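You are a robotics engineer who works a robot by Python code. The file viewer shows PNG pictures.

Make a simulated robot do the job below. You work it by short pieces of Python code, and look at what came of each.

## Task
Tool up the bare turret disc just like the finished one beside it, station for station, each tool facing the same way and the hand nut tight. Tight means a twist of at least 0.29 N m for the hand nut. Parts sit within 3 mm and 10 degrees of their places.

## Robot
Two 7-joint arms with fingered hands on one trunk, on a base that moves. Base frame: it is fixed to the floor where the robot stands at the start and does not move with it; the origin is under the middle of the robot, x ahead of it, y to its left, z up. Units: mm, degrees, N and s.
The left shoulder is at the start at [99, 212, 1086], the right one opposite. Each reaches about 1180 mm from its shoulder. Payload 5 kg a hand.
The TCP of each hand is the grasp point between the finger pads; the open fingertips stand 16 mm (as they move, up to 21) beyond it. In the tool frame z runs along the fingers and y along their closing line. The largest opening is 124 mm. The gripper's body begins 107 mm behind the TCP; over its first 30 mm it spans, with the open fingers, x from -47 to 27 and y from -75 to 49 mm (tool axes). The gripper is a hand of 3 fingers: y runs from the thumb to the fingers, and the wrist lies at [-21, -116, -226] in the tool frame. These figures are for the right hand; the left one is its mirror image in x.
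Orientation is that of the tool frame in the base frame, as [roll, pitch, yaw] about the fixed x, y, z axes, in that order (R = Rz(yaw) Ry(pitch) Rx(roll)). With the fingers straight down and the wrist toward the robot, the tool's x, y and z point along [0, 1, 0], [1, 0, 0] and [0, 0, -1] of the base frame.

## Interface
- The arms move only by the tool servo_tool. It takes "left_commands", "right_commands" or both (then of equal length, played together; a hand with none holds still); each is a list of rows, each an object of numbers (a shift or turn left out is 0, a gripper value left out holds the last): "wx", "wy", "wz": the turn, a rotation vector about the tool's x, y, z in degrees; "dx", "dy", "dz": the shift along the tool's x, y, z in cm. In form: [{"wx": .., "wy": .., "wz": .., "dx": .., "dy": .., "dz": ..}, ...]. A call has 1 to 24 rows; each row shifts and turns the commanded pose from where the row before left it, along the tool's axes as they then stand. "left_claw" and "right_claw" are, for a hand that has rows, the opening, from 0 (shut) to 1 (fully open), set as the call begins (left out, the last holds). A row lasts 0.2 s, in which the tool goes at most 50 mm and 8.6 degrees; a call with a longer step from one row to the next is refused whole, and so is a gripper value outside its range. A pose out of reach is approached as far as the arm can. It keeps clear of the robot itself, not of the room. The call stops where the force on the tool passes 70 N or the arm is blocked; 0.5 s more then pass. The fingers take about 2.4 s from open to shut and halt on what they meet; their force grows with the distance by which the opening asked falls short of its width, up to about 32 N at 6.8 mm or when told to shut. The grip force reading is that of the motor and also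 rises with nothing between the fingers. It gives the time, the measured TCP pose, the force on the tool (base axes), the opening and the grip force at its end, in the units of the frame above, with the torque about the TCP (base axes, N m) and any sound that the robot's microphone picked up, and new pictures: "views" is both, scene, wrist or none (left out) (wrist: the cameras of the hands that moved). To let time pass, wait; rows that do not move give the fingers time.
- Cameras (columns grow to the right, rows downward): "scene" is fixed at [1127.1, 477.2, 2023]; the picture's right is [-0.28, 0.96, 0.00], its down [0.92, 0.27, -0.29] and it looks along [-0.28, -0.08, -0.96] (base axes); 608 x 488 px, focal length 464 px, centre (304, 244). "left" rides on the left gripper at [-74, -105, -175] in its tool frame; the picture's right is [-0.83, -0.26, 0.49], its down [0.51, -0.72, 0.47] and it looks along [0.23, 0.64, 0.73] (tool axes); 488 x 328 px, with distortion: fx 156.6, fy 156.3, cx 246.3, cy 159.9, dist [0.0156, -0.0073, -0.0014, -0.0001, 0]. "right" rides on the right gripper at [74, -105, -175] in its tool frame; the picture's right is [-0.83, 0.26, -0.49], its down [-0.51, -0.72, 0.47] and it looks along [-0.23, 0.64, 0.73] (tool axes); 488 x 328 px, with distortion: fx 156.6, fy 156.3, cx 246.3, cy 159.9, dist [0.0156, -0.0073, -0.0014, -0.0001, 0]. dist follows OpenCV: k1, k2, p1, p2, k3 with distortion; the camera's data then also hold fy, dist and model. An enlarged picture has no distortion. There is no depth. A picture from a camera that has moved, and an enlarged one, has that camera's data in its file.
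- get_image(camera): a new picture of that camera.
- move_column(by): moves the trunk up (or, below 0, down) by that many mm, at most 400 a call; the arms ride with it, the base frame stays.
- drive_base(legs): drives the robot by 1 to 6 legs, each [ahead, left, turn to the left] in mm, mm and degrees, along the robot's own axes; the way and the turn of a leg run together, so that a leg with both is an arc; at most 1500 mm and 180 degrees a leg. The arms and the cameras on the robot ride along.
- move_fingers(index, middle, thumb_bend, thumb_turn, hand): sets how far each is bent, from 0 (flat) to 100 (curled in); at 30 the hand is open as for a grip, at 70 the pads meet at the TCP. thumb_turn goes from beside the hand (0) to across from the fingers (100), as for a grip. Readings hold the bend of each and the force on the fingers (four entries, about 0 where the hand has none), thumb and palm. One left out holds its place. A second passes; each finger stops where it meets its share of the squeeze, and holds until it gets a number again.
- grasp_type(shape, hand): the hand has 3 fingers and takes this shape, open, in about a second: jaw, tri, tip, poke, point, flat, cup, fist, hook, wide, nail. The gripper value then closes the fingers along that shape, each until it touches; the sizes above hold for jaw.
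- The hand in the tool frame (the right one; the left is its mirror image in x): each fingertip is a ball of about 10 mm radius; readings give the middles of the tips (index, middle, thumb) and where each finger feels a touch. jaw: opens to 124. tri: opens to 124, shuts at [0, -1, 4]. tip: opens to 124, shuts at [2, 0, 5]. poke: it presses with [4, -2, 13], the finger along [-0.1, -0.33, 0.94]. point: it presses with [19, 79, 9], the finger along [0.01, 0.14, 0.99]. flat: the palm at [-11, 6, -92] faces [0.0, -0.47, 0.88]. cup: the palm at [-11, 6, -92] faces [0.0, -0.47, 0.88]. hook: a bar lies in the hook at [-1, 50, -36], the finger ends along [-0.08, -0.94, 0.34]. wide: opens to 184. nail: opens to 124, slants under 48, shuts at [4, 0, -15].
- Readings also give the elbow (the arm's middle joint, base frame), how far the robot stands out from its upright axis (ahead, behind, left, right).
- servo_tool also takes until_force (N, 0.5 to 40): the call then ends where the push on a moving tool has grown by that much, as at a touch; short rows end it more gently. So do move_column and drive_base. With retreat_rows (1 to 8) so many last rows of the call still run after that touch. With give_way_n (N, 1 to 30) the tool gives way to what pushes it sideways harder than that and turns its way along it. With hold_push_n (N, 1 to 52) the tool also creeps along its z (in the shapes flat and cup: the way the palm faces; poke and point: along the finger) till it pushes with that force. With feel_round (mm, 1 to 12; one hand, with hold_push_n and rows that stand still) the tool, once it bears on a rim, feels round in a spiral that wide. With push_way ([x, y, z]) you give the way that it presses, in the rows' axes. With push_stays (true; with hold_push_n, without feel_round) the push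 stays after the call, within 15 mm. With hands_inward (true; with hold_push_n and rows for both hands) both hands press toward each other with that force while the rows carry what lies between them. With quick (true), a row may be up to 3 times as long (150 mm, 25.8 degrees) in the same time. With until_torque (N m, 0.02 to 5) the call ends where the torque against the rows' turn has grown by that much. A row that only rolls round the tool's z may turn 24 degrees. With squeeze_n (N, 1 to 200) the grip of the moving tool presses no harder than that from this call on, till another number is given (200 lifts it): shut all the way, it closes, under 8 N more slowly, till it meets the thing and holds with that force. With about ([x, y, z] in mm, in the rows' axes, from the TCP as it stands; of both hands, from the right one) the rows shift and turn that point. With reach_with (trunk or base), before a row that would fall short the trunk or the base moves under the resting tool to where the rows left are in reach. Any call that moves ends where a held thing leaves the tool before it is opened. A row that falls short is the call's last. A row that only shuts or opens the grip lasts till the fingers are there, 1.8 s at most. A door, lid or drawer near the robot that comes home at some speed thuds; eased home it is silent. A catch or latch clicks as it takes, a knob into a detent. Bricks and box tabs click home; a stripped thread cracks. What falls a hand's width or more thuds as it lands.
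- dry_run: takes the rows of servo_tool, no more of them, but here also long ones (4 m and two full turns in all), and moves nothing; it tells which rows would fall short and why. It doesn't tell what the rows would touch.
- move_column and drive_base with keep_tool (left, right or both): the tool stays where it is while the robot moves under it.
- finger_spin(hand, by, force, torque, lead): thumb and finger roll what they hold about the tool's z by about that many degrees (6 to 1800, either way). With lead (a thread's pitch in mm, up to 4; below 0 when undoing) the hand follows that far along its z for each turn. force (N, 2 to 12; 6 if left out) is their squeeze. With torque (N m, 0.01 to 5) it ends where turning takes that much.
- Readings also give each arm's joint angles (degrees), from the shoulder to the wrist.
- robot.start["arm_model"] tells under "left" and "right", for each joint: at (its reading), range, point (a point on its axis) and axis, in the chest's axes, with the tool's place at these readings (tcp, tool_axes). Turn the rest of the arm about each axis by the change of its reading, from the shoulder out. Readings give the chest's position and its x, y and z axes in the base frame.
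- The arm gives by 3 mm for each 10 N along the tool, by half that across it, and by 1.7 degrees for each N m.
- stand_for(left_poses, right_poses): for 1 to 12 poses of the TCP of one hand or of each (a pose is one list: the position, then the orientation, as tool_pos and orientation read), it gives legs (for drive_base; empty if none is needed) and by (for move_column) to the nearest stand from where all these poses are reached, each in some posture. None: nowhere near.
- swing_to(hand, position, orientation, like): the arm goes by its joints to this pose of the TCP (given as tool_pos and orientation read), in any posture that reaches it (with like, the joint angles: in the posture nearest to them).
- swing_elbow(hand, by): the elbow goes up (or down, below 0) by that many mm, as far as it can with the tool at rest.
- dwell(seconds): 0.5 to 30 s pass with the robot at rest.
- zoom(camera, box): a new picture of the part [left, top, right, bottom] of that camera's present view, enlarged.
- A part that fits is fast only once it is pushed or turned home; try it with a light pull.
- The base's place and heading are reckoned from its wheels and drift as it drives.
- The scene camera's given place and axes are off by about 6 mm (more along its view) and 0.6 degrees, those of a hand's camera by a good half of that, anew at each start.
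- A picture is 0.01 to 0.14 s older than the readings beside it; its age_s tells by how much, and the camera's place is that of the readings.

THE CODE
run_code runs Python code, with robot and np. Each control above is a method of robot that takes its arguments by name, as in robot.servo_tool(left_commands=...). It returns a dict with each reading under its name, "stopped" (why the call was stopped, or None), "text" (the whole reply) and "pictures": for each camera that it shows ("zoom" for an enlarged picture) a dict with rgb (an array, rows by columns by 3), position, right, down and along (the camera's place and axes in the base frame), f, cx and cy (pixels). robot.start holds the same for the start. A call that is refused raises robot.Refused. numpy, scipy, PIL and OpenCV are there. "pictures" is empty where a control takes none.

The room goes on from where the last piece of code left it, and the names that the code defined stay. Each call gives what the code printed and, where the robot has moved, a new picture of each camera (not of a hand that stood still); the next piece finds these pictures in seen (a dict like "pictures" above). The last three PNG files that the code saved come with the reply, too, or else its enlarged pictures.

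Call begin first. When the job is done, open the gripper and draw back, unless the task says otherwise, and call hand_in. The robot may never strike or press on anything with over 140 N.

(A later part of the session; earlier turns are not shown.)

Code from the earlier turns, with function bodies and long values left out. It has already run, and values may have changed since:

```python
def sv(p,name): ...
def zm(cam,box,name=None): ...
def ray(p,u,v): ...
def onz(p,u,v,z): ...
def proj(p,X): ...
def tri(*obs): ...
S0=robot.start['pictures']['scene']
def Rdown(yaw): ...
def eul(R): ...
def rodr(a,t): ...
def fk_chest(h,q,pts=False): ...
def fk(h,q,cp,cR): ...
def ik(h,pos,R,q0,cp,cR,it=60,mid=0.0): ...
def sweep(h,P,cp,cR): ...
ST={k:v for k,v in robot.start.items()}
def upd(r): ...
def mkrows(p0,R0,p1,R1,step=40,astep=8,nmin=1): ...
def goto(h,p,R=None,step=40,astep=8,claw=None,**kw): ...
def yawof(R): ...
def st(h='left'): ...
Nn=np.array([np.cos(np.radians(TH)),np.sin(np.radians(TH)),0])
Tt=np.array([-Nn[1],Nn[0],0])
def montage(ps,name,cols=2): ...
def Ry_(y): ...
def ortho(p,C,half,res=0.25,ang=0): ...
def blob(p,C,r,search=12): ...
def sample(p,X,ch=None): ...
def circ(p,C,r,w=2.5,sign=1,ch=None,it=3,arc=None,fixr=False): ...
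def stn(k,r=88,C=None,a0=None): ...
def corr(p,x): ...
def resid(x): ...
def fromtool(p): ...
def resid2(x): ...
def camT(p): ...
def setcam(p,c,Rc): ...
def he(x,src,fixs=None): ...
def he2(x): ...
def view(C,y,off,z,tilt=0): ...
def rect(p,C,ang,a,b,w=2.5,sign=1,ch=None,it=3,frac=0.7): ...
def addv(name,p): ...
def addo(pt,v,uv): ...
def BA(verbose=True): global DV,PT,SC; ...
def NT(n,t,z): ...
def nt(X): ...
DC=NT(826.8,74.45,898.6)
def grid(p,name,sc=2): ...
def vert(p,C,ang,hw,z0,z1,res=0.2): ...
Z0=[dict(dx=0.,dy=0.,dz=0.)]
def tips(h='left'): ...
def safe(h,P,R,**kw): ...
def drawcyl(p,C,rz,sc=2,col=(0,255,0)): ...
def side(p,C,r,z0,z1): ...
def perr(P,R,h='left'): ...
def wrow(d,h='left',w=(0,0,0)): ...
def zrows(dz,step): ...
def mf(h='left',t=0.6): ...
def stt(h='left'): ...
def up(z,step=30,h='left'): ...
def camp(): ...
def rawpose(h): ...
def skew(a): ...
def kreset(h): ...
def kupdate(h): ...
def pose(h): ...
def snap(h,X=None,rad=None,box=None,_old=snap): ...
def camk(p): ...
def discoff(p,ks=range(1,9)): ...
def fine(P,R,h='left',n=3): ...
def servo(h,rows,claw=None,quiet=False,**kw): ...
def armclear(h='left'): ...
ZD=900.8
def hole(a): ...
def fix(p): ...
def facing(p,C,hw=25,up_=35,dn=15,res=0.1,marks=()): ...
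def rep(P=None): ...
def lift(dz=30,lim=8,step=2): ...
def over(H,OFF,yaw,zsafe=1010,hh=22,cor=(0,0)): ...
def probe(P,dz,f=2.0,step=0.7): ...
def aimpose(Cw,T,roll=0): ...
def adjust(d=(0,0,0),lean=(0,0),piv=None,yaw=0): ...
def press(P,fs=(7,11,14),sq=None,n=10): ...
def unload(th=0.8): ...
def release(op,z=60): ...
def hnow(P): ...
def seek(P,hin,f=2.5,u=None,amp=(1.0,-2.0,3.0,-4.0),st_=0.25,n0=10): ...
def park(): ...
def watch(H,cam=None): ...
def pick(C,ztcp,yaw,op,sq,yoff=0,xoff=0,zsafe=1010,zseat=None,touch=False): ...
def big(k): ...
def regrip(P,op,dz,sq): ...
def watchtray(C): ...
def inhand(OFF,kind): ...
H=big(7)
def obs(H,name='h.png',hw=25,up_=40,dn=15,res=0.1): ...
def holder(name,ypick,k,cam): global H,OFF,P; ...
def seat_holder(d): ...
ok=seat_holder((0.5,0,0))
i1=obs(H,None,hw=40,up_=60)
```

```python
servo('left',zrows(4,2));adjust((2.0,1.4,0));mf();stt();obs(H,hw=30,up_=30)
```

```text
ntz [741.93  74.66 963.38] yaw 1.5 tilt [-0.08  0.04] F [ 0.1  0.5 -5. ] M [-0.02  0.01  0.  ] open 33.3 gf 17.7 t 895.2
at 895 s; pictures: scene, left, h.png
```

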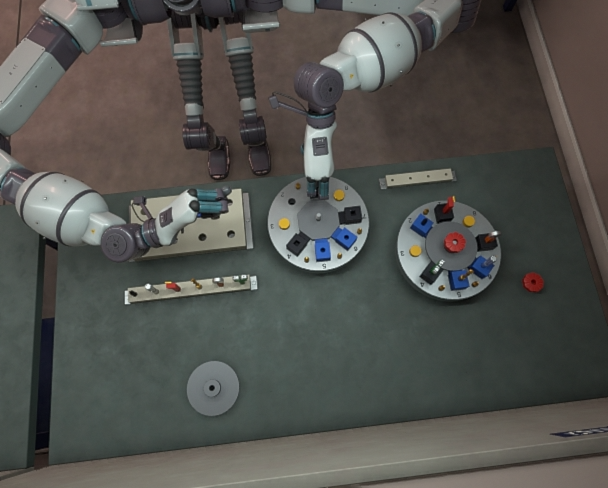

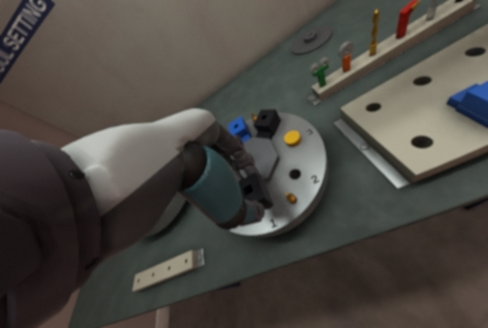

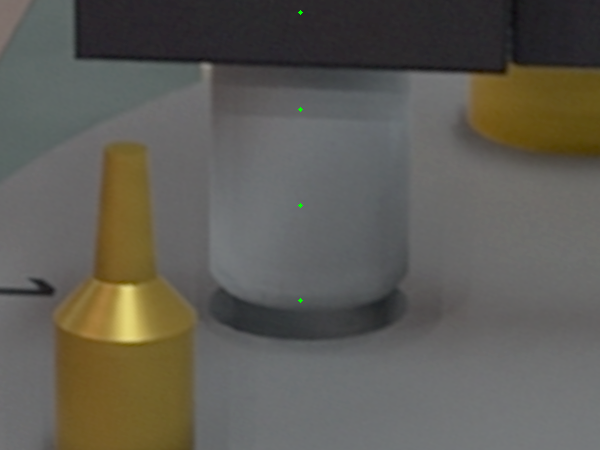

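```python
_watch=watch
def watch(H,cam=None):
    ok=_watch(H,cam);mf(t=1.5);return ok
ok=seat_holder((0,0,0));print(ok);i1=obs(H,None,hw=40,up_=60)
if ok:
    park();i2=holder('bB',0,2,NT(790,-370,1050));montage([i1,i2],'h.png',2)
else: montage([i1],'h.png',1)
```

```text
probe h -0.4 stopped F [-1.95  1.38 -3.07] nt [741.77  74.68] [[-12.2, 18.9, 4.9], [12.6, 17.7, 4.6], [-0.4, -22.6, 3.9]]
h -1.3 nt [741.77  74.6 ] F [-3.86  3.16  3.62] M [-0.05  0.03 -0.01] [[-12.6, 16.5, 5.1], [12.6, 18.7, 3.3], [0.2, -23.0, 4.3]] [9.8, 6.0, 0.0, 0.0, 20.1, 0.1] None
True
grip F [ 0.18 -0.12  0.24] [ 2.28 -1.4   0.11] touch [[-12.5, 19.7, 5.6], [11.8, 18.8, 5.1], [-1.4, -22.1, 3.4]] [10.7, 7.7, 0.0, 0.0, 15.9, 0.0] open 34.8
[ 0.22 -0.62 32.61]
lifted; touch [[-12.6, 18.2, 5.6], [11.8, 18.8, 4.8], [-0.2, -22.5, 3.3]] [9.5, 7.2, 0.0, 0.1, 16.8, 0.0] F [-0.07 -0.04 -4.77]
in hand [-0.15 -2.21  0.  ] [6.22 0.03]
left pos [699.5  310.36 962.49] yaw 68.0 z [0.0, -0.0, -1.0] F [-0.1, 0.3, -5.1] M [-0.04, 0.01, -0.03] open 33.7 gf 17.9 q [146.0, 52.8, -97.5, 129.9, 72.0, -107.6, 116.7] elb [349.8, 542.9, 1187.1] t 947.7
360
at 951 s; pictures: scene, right, left, h.png
```

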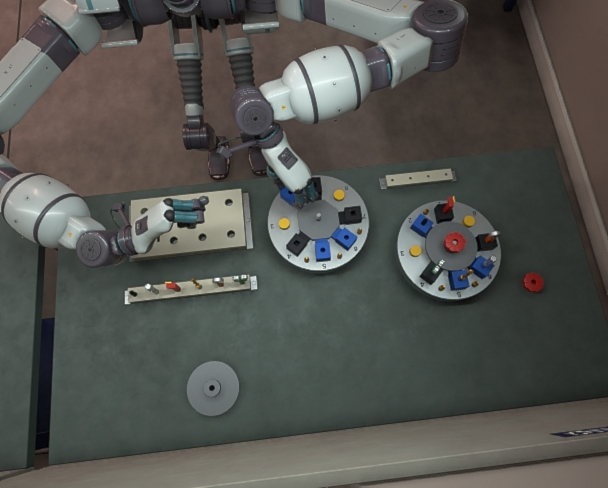

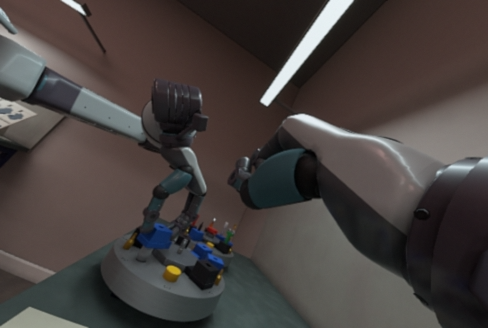

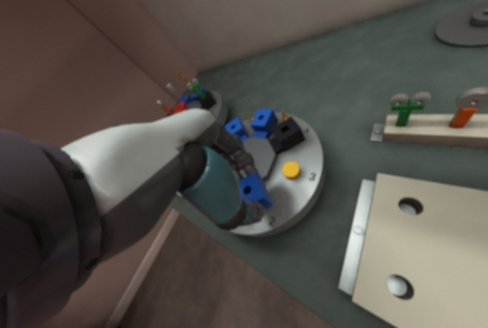

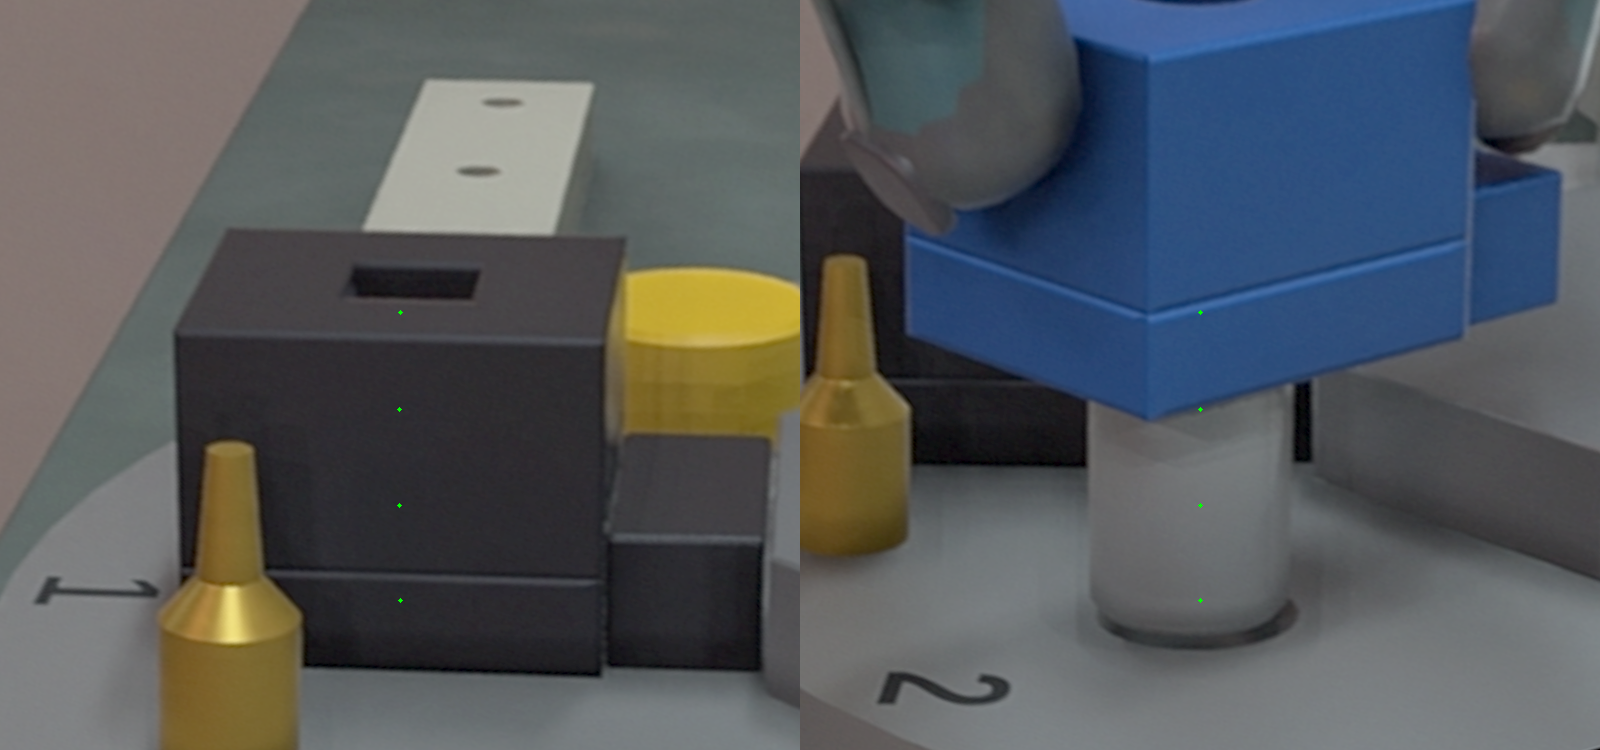

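```python
ok=seat_holder((0.9,0.9,0));print(ok);i1=obs(H,None,hw=40,up_=60)
if ok:
    park();up(1100)
    Fs=snap('scene',box=[170,350,260,425]);Ns=snap('scene',box=[495,250,575,315])
    montage([i1,Ns],'h.png',2)
    C_,r,e=circ(fix(Fs),onz(fix(Fs),292,252,850),62,5,sign=-1);print('plate',nt(C_),r,e)
    C_,r,e=circ(fix(Fs),onz(fix(Fs),284,248,868),19,3,sign=0);print('boss',nt(C_),r,e)
else: montage([i1],'h.png',1)
```

```text
probe h -1.3 stopped F [-0.51 -0.18 -2.41] nt [766.52  12.93] [[-11.7, 17.7, 6.4], [11.6, 18.7, 4.2], [0.2, -21.0, 2.6]]
h -1.0 nt [766.64  12.95] F [-0.18  0.17  4.07] M [ 0.03 -0.06 -0.02] [[-12.7, 18.2, 6.8], [12.7, 19.0, 4.5], [0.5, -22.1, 2.3]] [9.4, 8.8, 0.1, 0.0, 17.7, 0.1] None
True
plate [1206.29 -229.15  850.  ] 63.436715918286836 0.03024736725090804
boss [1206.34 -228.24  868.  ] 19.474274530382633 0.026647504213576312
at 974 s; pictures: scene, right, left, h.png
```

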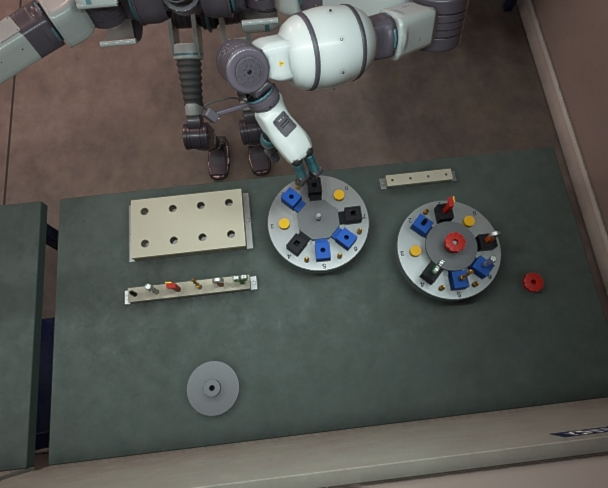

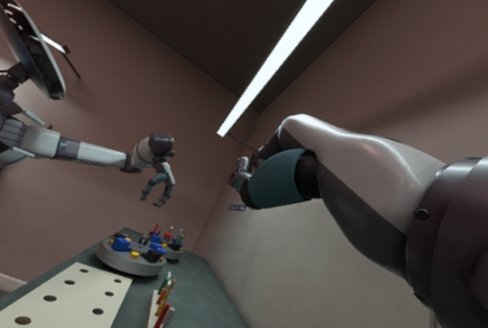

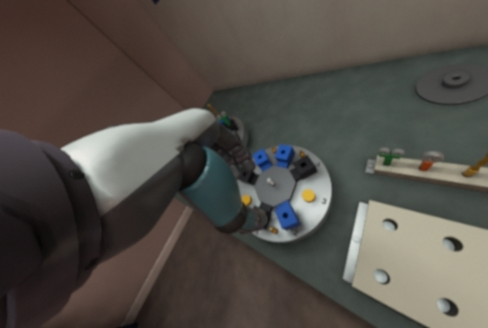

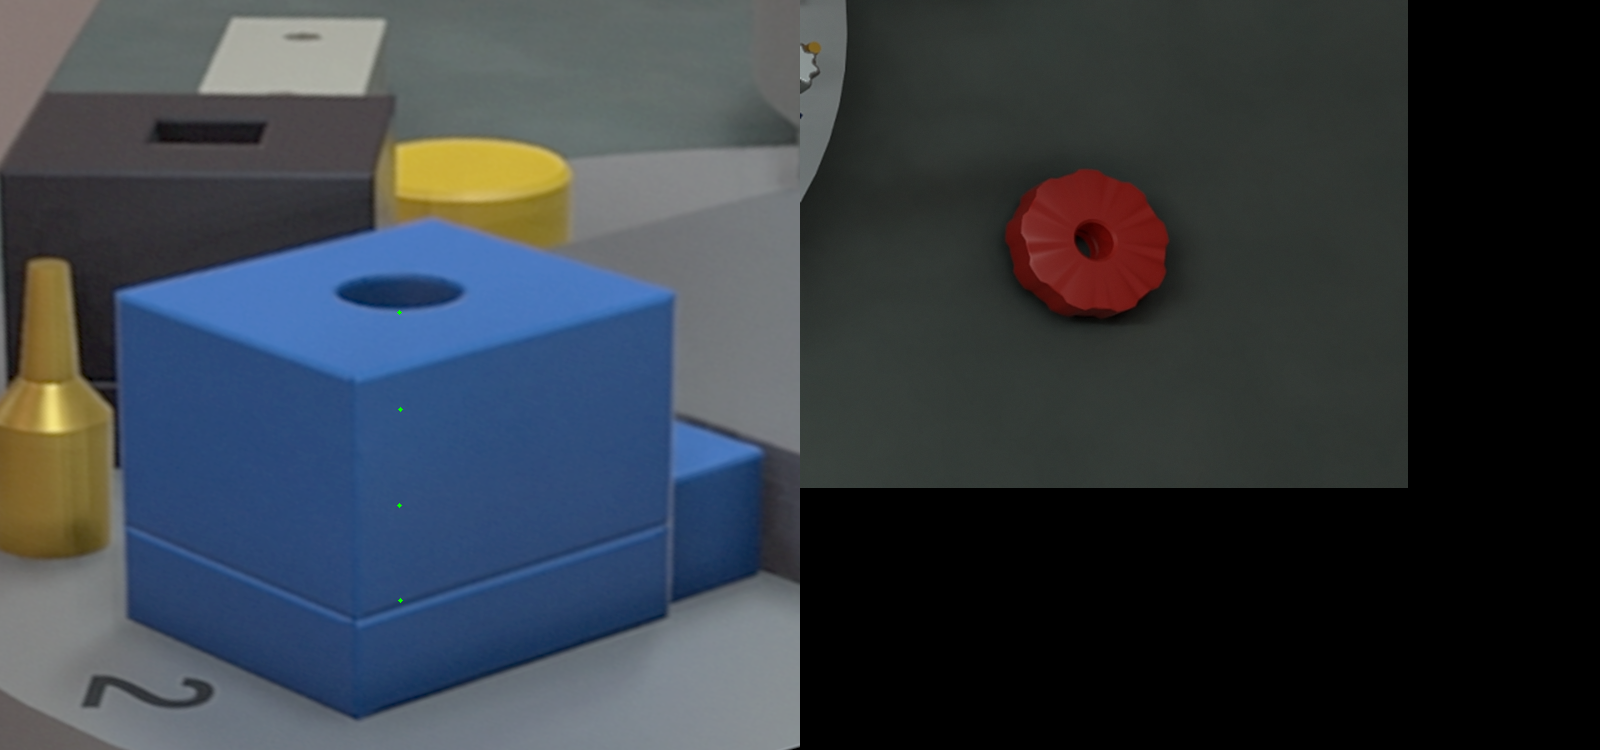

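```python
PL=NT(1206.3,-228.5,0)
safe('left',NT(900,-60,1100),Ry_(0))
ok=safe('left',NT(1080,-150,1000),Ry_(0));st();mf(t=1)
b=snap('left',PL+[0,0,860],70);q=camk(b);qs=fix(Fs)
C1,r,e=circ(q,PL+[0,0,868],19.4,3,sign=0);print(nt(C1),r,e)
Cs,r,e=circ(qs,PL+[0,0,868],19.4,3,sign=0);X,e=tri((q,*proj(q,C1)),(qs,*proj(qs,Cs)));print('boss top',nt(X),e)
C1,r,e=circ(q,PL+[0,0,850],63.4,4,sign=-1);print(nt(C1),r,e)
Cs,r,e=circ(qs,PL+[0,0,850],63.4,3,sign=-1);X2,e=tri((q,*proj(q,C1)),(qs,*proj(qs,Cs)));print('plate top',nt(X2),e)
d=q['position']-PL;d[2]=0;d/=np.linalg.norm(d)
montage([b,vert(q,X+d*19.4,np.degrees(np.arctan2(d@Tt,d@Nn))+90,25,835,880,0.1)],'h.png')
p0,R0=pose('left');print(robot.dry_run(left_commands=mkrows(p0,R0,PL+[0,0,950],Ry_(-10),100,20)+zrows(-85,50))['text'])
```

```text
left pos [1052.08  283.81 1000.98] yaw 23.0 z [-0.004, 0.002, -1.0] F [0.5, -0.5, 0.3] M [0.0, 0.0, -0.04] open 55.4 gf 0.0 q [136.9, 27.3, -89.9, 77.9, 69.1, -74.2, 53.9] elb [535.2, 438.3, 1167.4] t 976.8
[1205.18 -227.93  868.  ] 20.26145652362637 1.3102881721569641
boss top [1206.25 -228.26  866.73] [0.3, 0.3]
[1204.53 -229.1   850.  ] 65.8376356720034 1.6554027144768781
plate top [1206.2 -229.4  847.8] [0.2, 0.2]
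every row is in reach
left fingertips at the last pose, as now bent (base frame): [[1241.0, 258.0, 861.0], [1236.0, 282.0, 861.0], [1164.0, 253.0, 862.0]]
at 978 s; pictures: scene, left, h.png
```

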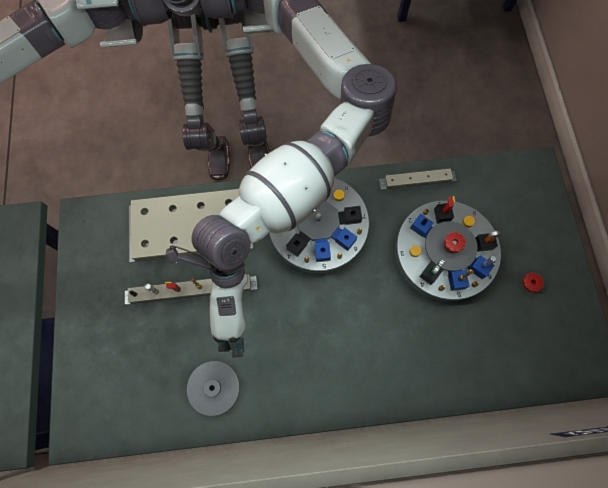

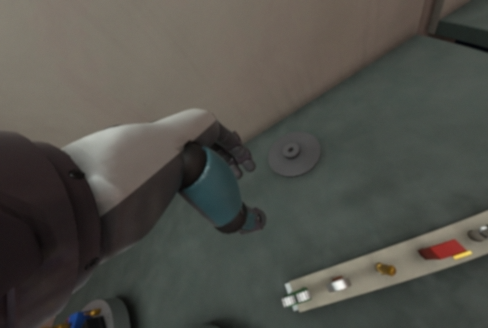

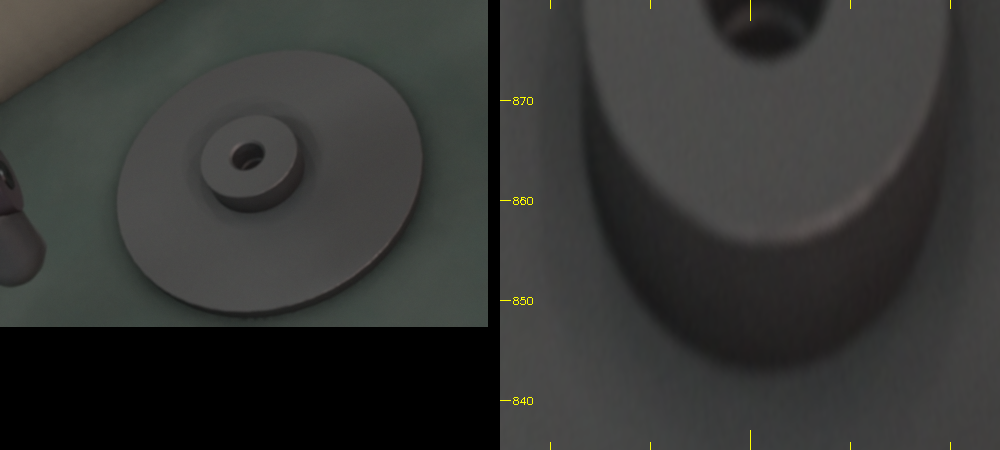

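```python
X=onz(qs,284,248,857)
for i in range(3):
    C1,r1,e1=circ(q,X,19.6,2.5,sign=0);Cs,r,e=circ(qs,X,19.6,2.5,sign=0);X,ee=tri((q,*proj(q,C1)),(qs,*proj(qs,Cs)));print('boss top',nt(X),ee,r1,e1,r,e)
X2=X-[0,0,14]
for i in range(3):
    C1,r1,e1=circ(q,X2,63.8,2.5,sign=0);Cs,r,e=circ(qs,X2,63.8,2.5,sign=-1);X2,ee=tri((q,*proj(q,C1)),(qs,*proj(qs,Cs)));print('plate top',nt(X2),ee,r1,e1,r,e)
print(circ(qs,X,6.5,2,sign=0))
```

```text
boss top [1206.1  -230.19  856.87] [0.3, 0.3] 19.89911861838236 0.12824316045433015 19.663744472493974 0.03341184731970692
boss top [1206.1  -230.19  856.87] [0.3, 0.3] 19.90755460659188 0.12928803677799472 19.66600992032282 0.03350931228300169
boss top [1206.1  -230.19  856.87] [0.3, 0.3] 19.90757437111194 0.12928727193522427 19.666015060716145 0.03350928269822262
plate top [1206.09 -230.2   842.81] [0.4, 0.4] 63.8441371012166 0.10271243650096196 63.82592205120398 0.0328711904923793
plate top [1206.09 -230.2   842.81] [0.4, 0.4] 63.854960860493854 0.10272113484624157 63.828946865998304 0.03287322389570946
plate top [1206.09 -230.2   842.81] [0.4, 0.4] 63.85495893592931 0.10271954227996716 63.828946319295824 0.03287322978407303
(array([1200.3 ,  258.97,  856.87]), np.float64(7.551796443161057), 0.030791913152868222)
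at 978 s; pictures: none, as the robot has not moved
```

```python
PL=NT(1206.1,-230.2,0)
OFF=pick(PL,862,-10,0.47,25,yoff=1.0,zseat=839,zsafe=1000,touch=True);print(OFF)
r=servo('left',zrows(8,1));print(nt(mf()),ST.get('left_touch'));r=servo('left',zrows(30,5));print(nt(mf()),ST.get('left_touch'),ST['left_finger forces'])
p,R=pose('left');Cb=p+R@(OFF-[0,0,20-2.2]);b=snap('left',Cb,30);q=camk(b)
C1,r,e=circ(q,Cb,7.5,2,sign=0);print('bore',R.T@(C1-Cb),r,e)
i1=obs(Cb-[0,0,15],None,hw=75,up_=45,dn=35,res=0.2);montage([i1,b],'h.png')
```

```text
touch at 862.8995208737641 True
grip F [ 0.19  0.17 -0.06] [ 0.12 -0.03 -0.28] touch [[-11.9, 17.6, 5.5], [12.0, 18.9, 4.6], [0.2, -21.6, 3.2]] [0.0, 0.0, 0.0, 0.0, 0.0, 0.0] open 0.0
[ 0.04  0.84 25.28]
[ 0.15  0.26 -0.01] [[-11.9, 17.6, 5.5], [12.0, 18.9, 4.6], [0.2, -21.6, 3.2]]
[-0.04 -0.37 -0.25] [[-11.9, 17.6, 5.5], [12.0, 18.9, 4.6], [0.2, -21.6, 3.2]] [0.0, 0.0, 0.0, 0.0, 0.0, 0.0]
bore [ 0.54  1.27 -0.  ] 7.290689526149753 0.6933108768619003
at 998 s; pictures: scene, left, h.png
```

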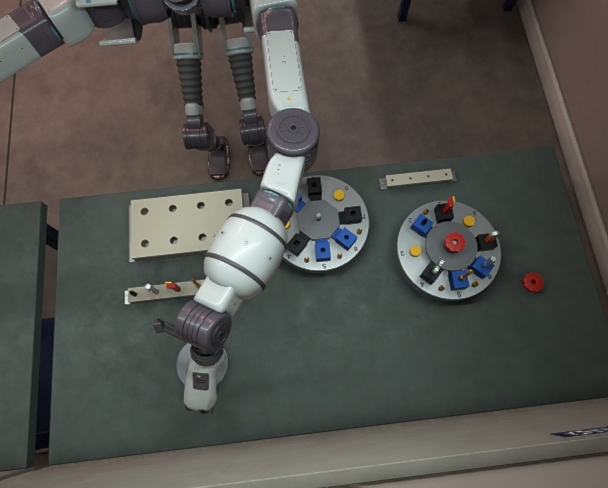

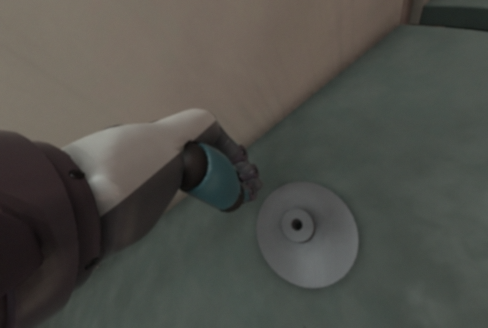

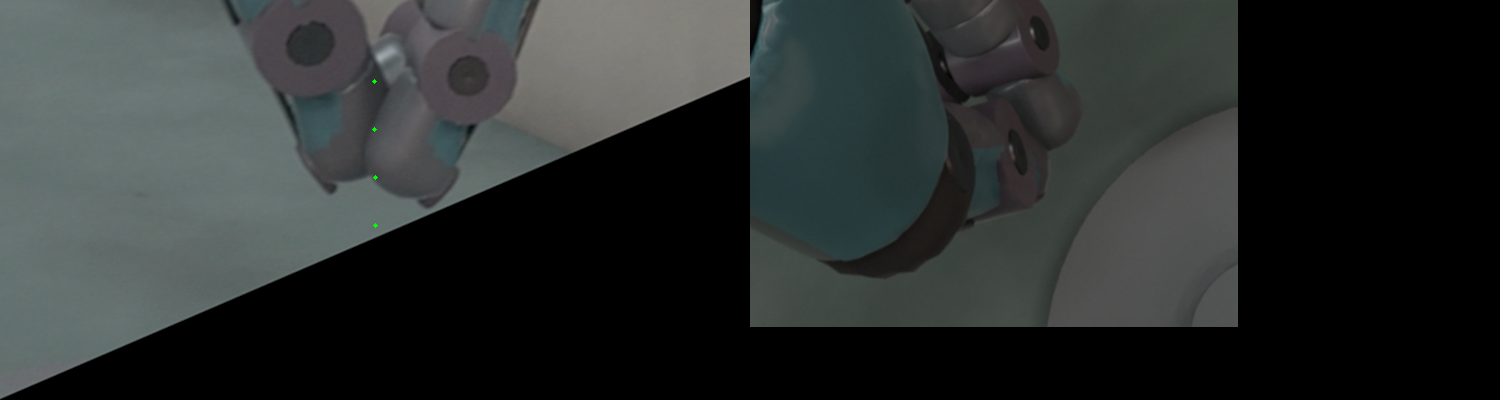

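```python
def upd(r):
    for k in ('left_touch','right_touch','heard'): ST.pop(k,None)
    for k,v in r.items():
        if k not in('pictures',): ST[k]=v
    return r
servo('left',Z0*3,0.47);up(960);safe('left',NT(1080,-120,1000),Ry_(0));mf(t=1)
Fs=snap('scene',box=[160,325,250,400]);qs=fix(Fs)
X=onz(qs,*proj(qs,onz(fix(dict(S0,cam='scene')),202,366,857)),857)
X=blob(qs,X,7,15)
for w in (4,2.5): X,r,e=circ(qs,X,19.6,w,sign=0)
print(nt(X),r,e);X2,r,e=circ(qs,X-[0,0,14],63.8,2.5,sign=-1);print(nt(X2),r,e)
b=snap('left',X,70);q=camk(b);C1,r1,e1=circ(q,X,19.6,2.5,sign=0);print(nt(C1),r1,e1)
montage([Fs,b],'h.png')
```

```text
[1145.09 -253.35  857.  ] 19.618805204594903 0.04167646797539781
[1145.1  -253.44  843.  ] 63.811496031731735 0.03280877371022228
[1147.75 -254.62  857.  ] 19.920085765098186 0.07756700408728356
at 1003 s; pictures: scene, left, h.png
```

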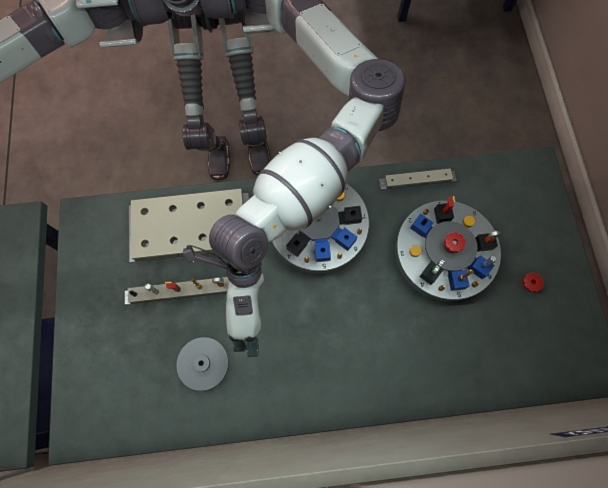

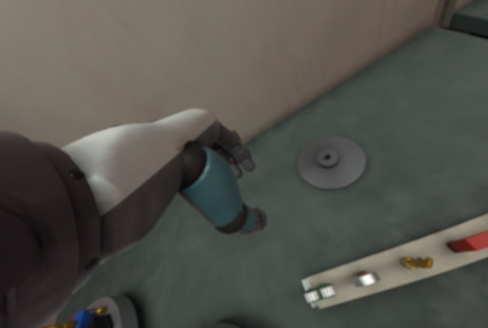

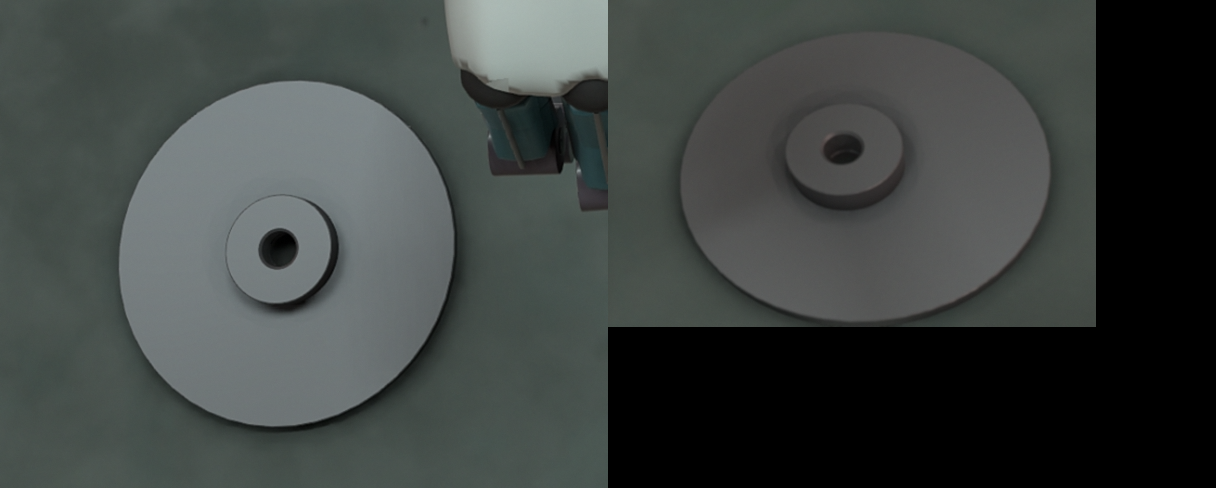

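```python
PL=NT(1145.5,-253.6,0);Hp=PL+[0,0,845]
print(watch(Hp,NT(980,-620,990)));st('right')
R=Ry_(-15);P=PL-R[:,1]*1.0+[0,0,862]
safe('left',P+[0,0,100],R);goto('left',P+[0,0,30],R);goto('left',P+[0,0,15],R,step=8);fine(P+[0,0,6],R,n=4)
probe(P,10,2.5,0.5);servo('left',Z0*8,hold_push_n=3);rep(P);tips();obs(Hp,hw=55,up_=35,dn=20)
```

```text
True
right pos [1223.52   10.07 1028.5 ] yaw 89.0 z [0.017, 0.941, -0.339] F [-0.3, -0.3, -0.7] M [0.0, 0.0, 0.02] open 0.1 gf 0.0 q [118.4, 41.1, -86.3, 46.0, 18.3, 64.5, 75.7] elb [831.4, -414.0, 1037.9] t 1007.1
probe h 1.1 stopped F [-0.19 -0.24  0.3 ] nt [1144.53 -253.33] [None, None, [-5.0, -45.4, 16.2]]
h 0.9 nt [1144.58 -253.26] F [0.3  0.22 3.04] M [ 0.02  0.06 -0.02] [None, [17.6, 37.0, 15.9], [-4.7, -44.8, 15.2]] [0.1, 0.7, 0.0, 0.0, 2.5, 0.1] None
tri open 58.3 gf 0.0 tips [[-12.1, 39.6, 4.8], [11.9, 39.2, 4.9], [-0.3, -39.9, 4.0]] bend [51.0, 51.0, 51.0, 100.0] ff [0.1, 0.7, 0.0, 0.0, 2.5, 0.1]
at 1018 s; pictures: scene, right, left, h.png
```

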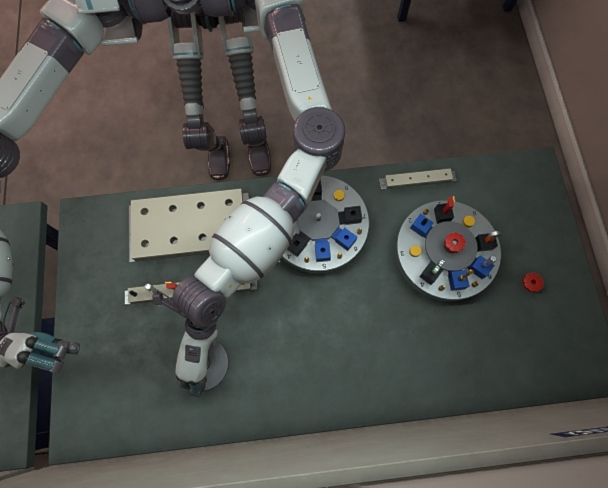

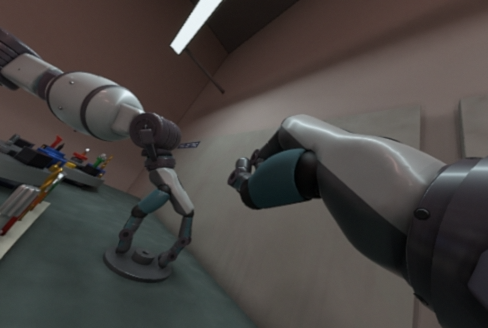

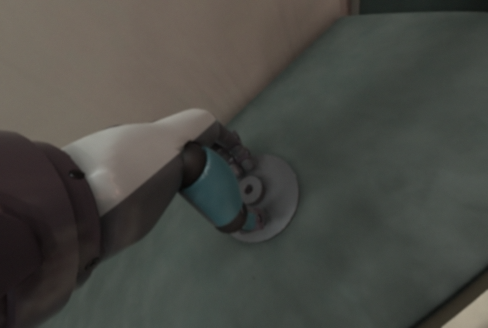

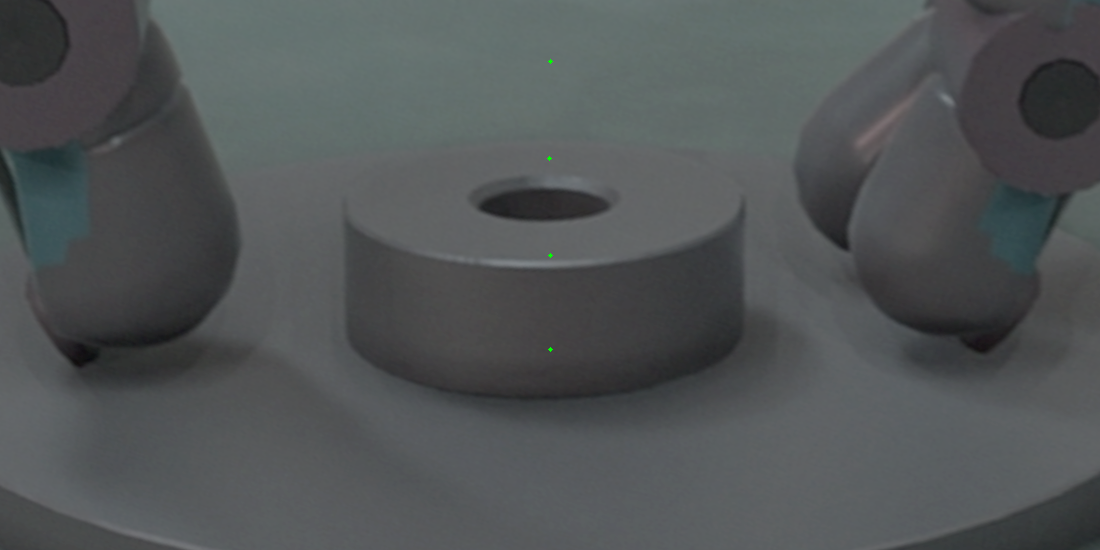

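```python
servo('left',Z0*14,0.0,squeeze_n=7,hold_push_n=2);rep(P);tips();i1=obs(Hp,None,hw=45,up_=35,dn=20)
servo('left',Z0*10,0.0,squeeze_n=13,hold_push_n=2);rep(P);tips();i2=obs(Hp,None,hw=45,up_=35,dn=20)
montage([i1,i2],'h.png')
```

```text
h 1.0 nt [1144.58 -253.26] F [-0.42  0.2   2.28] M [ 0.01  0.08 -0.04] [[-9.5, 18.0, 4.6], [9.7, 19.6, 5.3], [-0.9, -22.4, 8.4]] [3.2, 3.8, 0.1, 0.0, 8.0, 0.1] None
tri open 32.9 gf 7.3 tips [[-12.7, 25.0, 5.1], [12.5, 25.8, 4.1], [-0.3, -27.1, 3.5]] bend [60.0, 59.0, 60.0, 100.0] ff [3.2, 3.8, 0.1, 0.0, 8.0, 0.1]
h 1.0 nt [1144.58 -253.25] F [ 0.23 -0.01  2.26] M [ 0.04  0.04 -0.04] [[-9.0, 17.5, 4.7], [10.2, 19.4, 5.5], [-0.5, -21.0, 6.1]] [5.2, 6.1, 0.0, 0.1, 12.8, 0.0] None
tri open 31.7 gf 11.6 tips [[-12.7, 25.0, 5.1], [12.5, 25.8, 4.1], [-0.4, -25.9, 4.0]] bend [60.0, 59.0, 60.0, 100.0] ff [5.2, 6.1, 0.0, 0.1, 12.8, 0.0]
at 1024 s; pictures: scene, left, h.png
```

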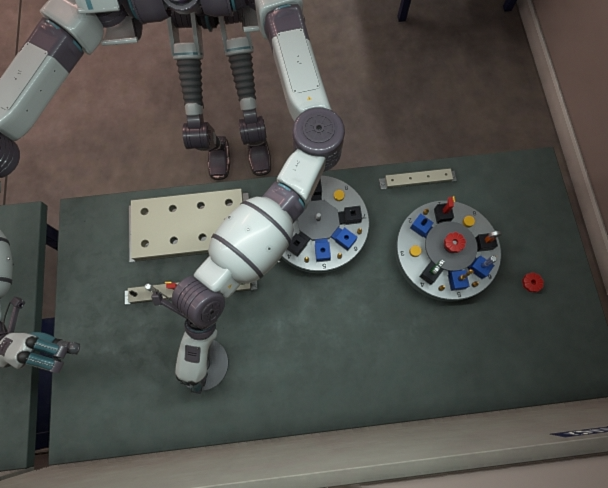

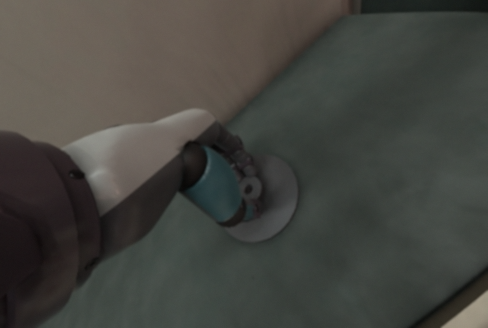

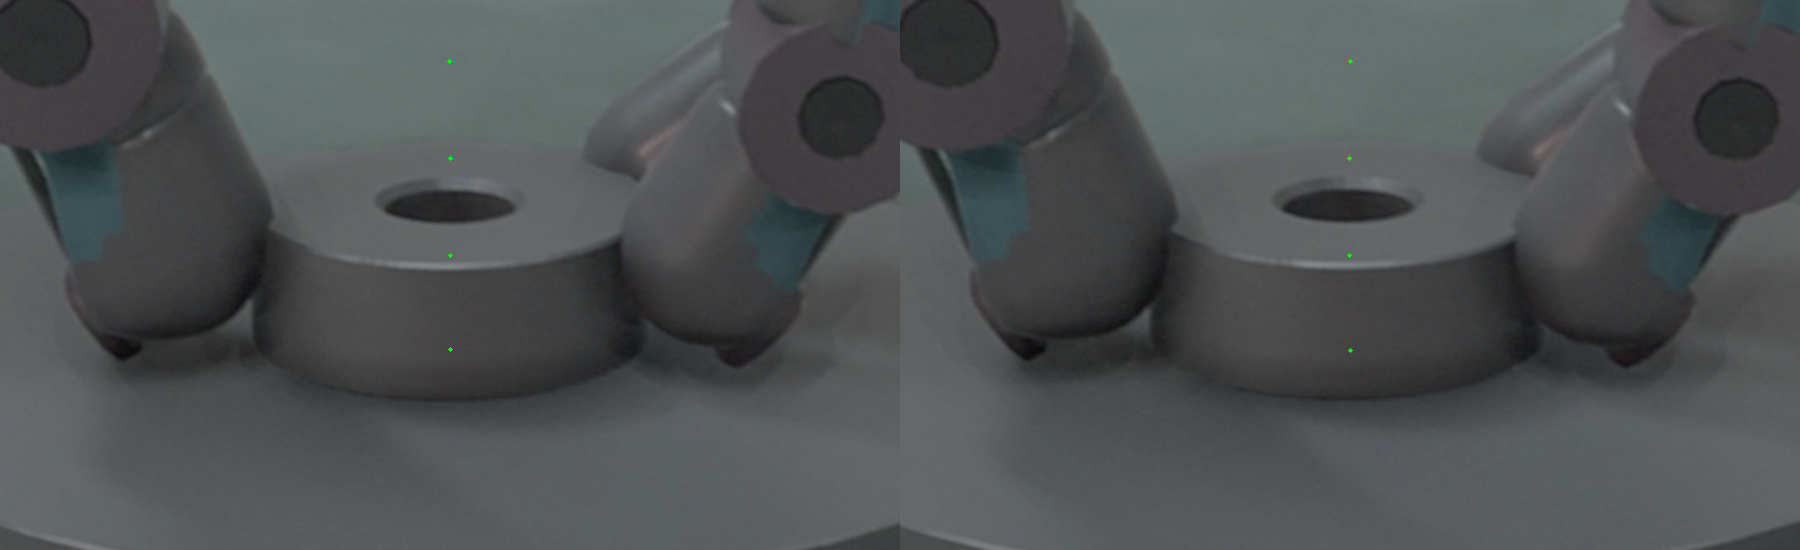

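```python
p,R=pose('left');OFF=R.T@(PL+[0,0,p[2]-17-6]-p);print(OFF)
servo('left',zrows(10,0.7));print(nt(mf()),ST.get('left_touch'),ST['left_finger forces'],ST['left_opening']);i1=obs(Hp,None,hw=70,up_=35,dn=35,res=0.15)
print(nt(mf(t=6)),ST.get('left_touch'),ST['left_finger forces'],ST['left_opening']);i2=obs(Hp,None,hw=70,up_=35,dn=35,res=0.15)
montage([i1,i2],'h.png')
```

```text
[-0.11  0.98 23.  ]
[ 0.4  -0.07 -2.73] [[-9.1, 18.2, 5.3], [9.2, 18.9, 5.2], [1.3, -18.7, 3.9]] [5.8, 6.1, 0.0, 0.0, 11.6, 0.0] 31.5
[-0.01 -0.06 -2.74] [[-8.8, 17.4, 4.5], [9.7, 19.4, 5.5], [1.2, -17.4, 3.9]] [5.3, 6.4, 0.0, 0.0, 10.9, 0.0] 31.5
at 1034 s; pictures: scene, left, h.png
```

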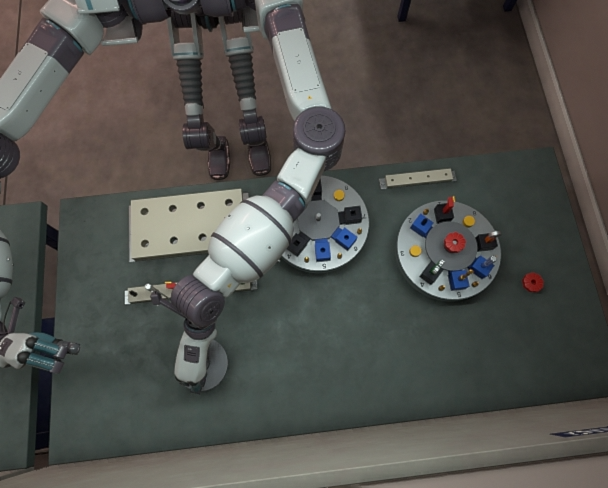

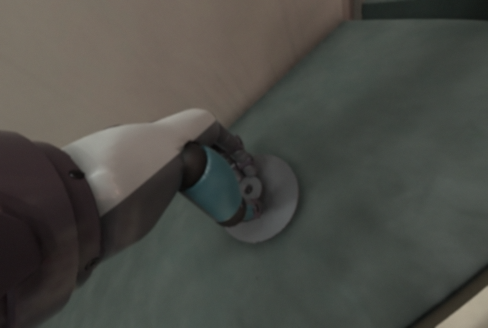

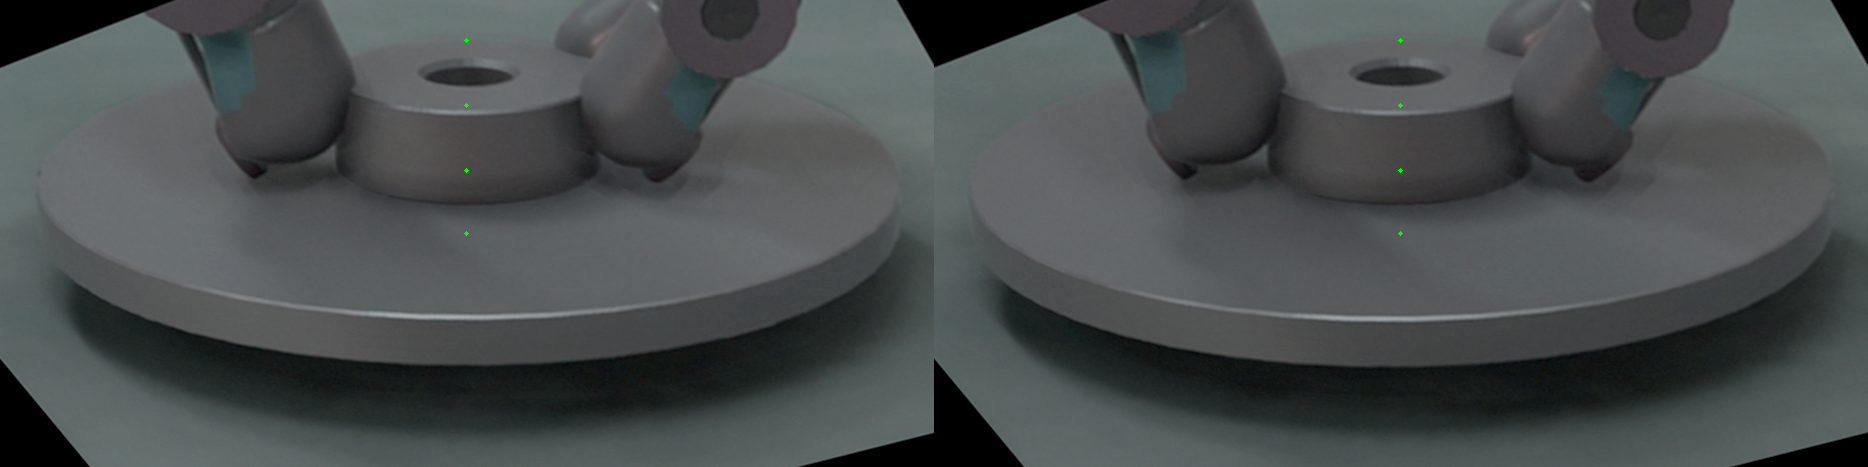

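```python
R=Ry_(-15)
goto('left',NT(1145,-253,890),R,step=6);goto('left',NT(1120,70,900),R,step=16);print(ST.get('left_touch'))
goto('left',NT(1100,74,1000),R,step=12)
H=DC.copy();H[2]=ZD+14;P=H-R@OFF
goto('left',[P[0],P[1],1000],R,step=16);print(ST.get('left_touch'),nt(mf()))
watch(H,NT(810,-330,1020))
fine(P+[0,0,36],R,n=6)
p,R_=pose('left');Cb=p+R_@(OFF-[0,0,20-2.2]);b=snap('left',Cb,22);q=camk(b)
C1,r,e=circ(q,Cb,7.5,2,sign=0);print('bore',nt(C1-Cb),r,e,nt(C1))
i1=obs(H+[0,0,10],None,hw=70,up_=60,dn=25,res=0.12);montage([i1,b],'h.png')
```

```text
[[-8.2, 18.7, 5.4], [10.3, 18.9, 4.8], [1.1, -18.1, 4.1]]
[[-9.5, 18.3, 4.8], [9.5, 18.1, 5.1], [1.8, -17.9, 4.0]] [ 0.33 -0.24 -2.99]
bore [-0.63  0.68  0.  ] 6.602539822379314 0.061118659664404884 [826.38  75.54 968.53]
at 1054 s; pictures: scene, right, left
```

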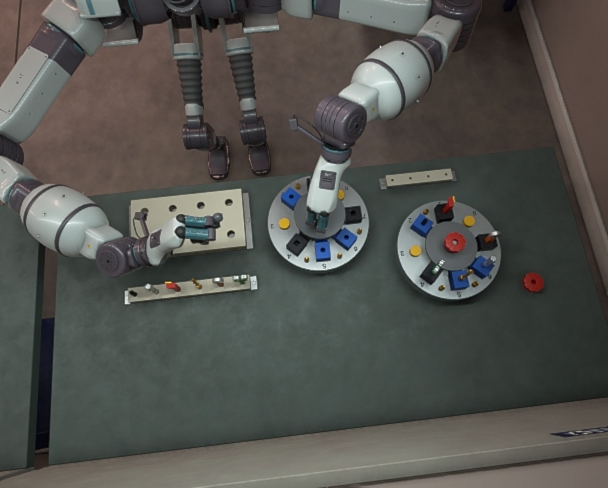

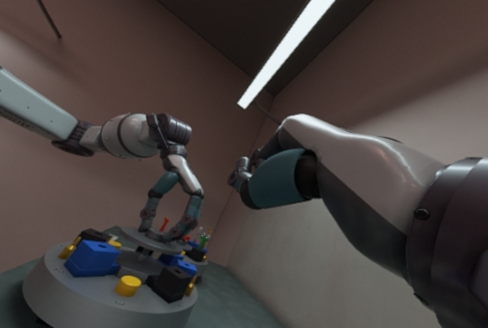

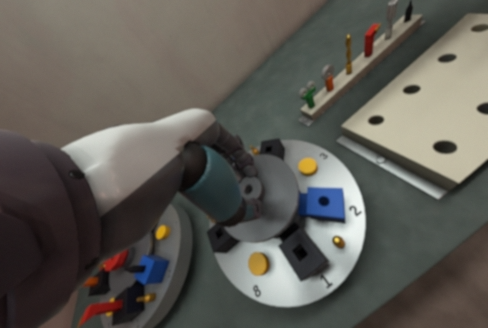

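```python
montage([i1],'g.png',1)
```

```text
at 1054 s; pictures: g.png
```

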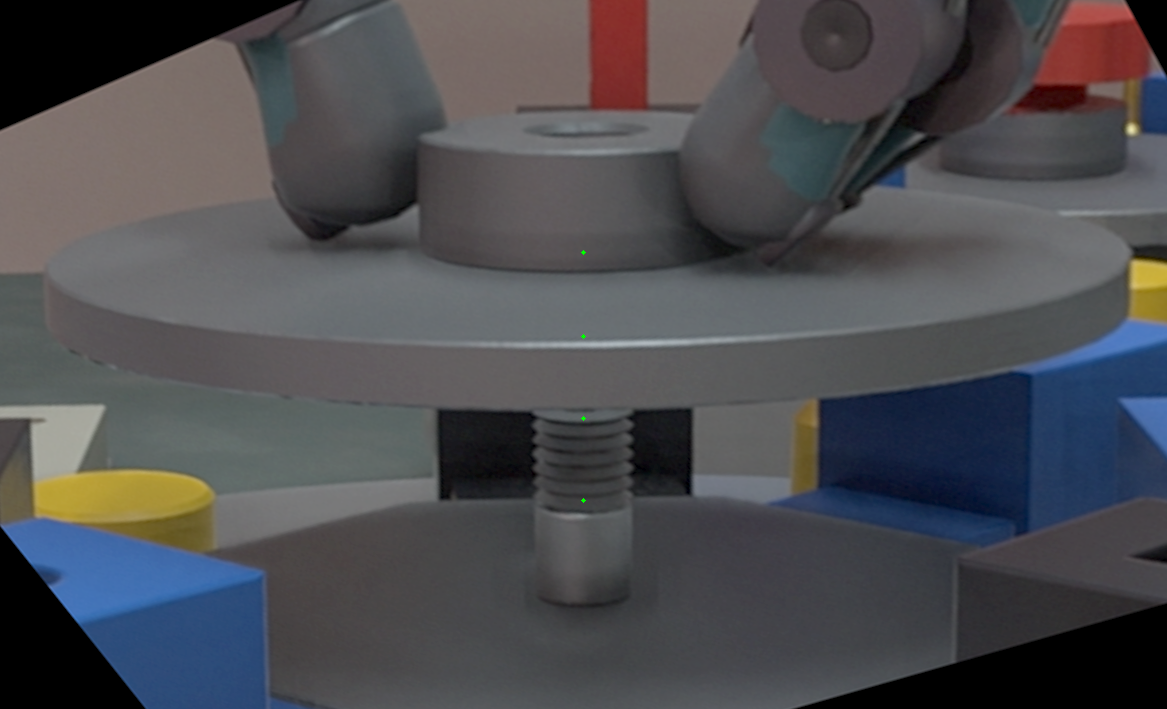

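```python
adjust((-0.4,-0.6,0));h=probe(P,40,2.0,1.0);montage([obs(H+[0,0,10],None,hw=70,up_=60,dn=25,res=0.15)],'g1.png',1)
```

```text
probe h 0.9 stopped F [-0.38 -0.52 -2.52] nt [825.71  74.41] [[-9.1, 18.2, 4.8], [9.6, 18.5, 4.6], [0.8, -17.3, 4.0]]
at 1064 s; pictures: scene, left, g1.png
```

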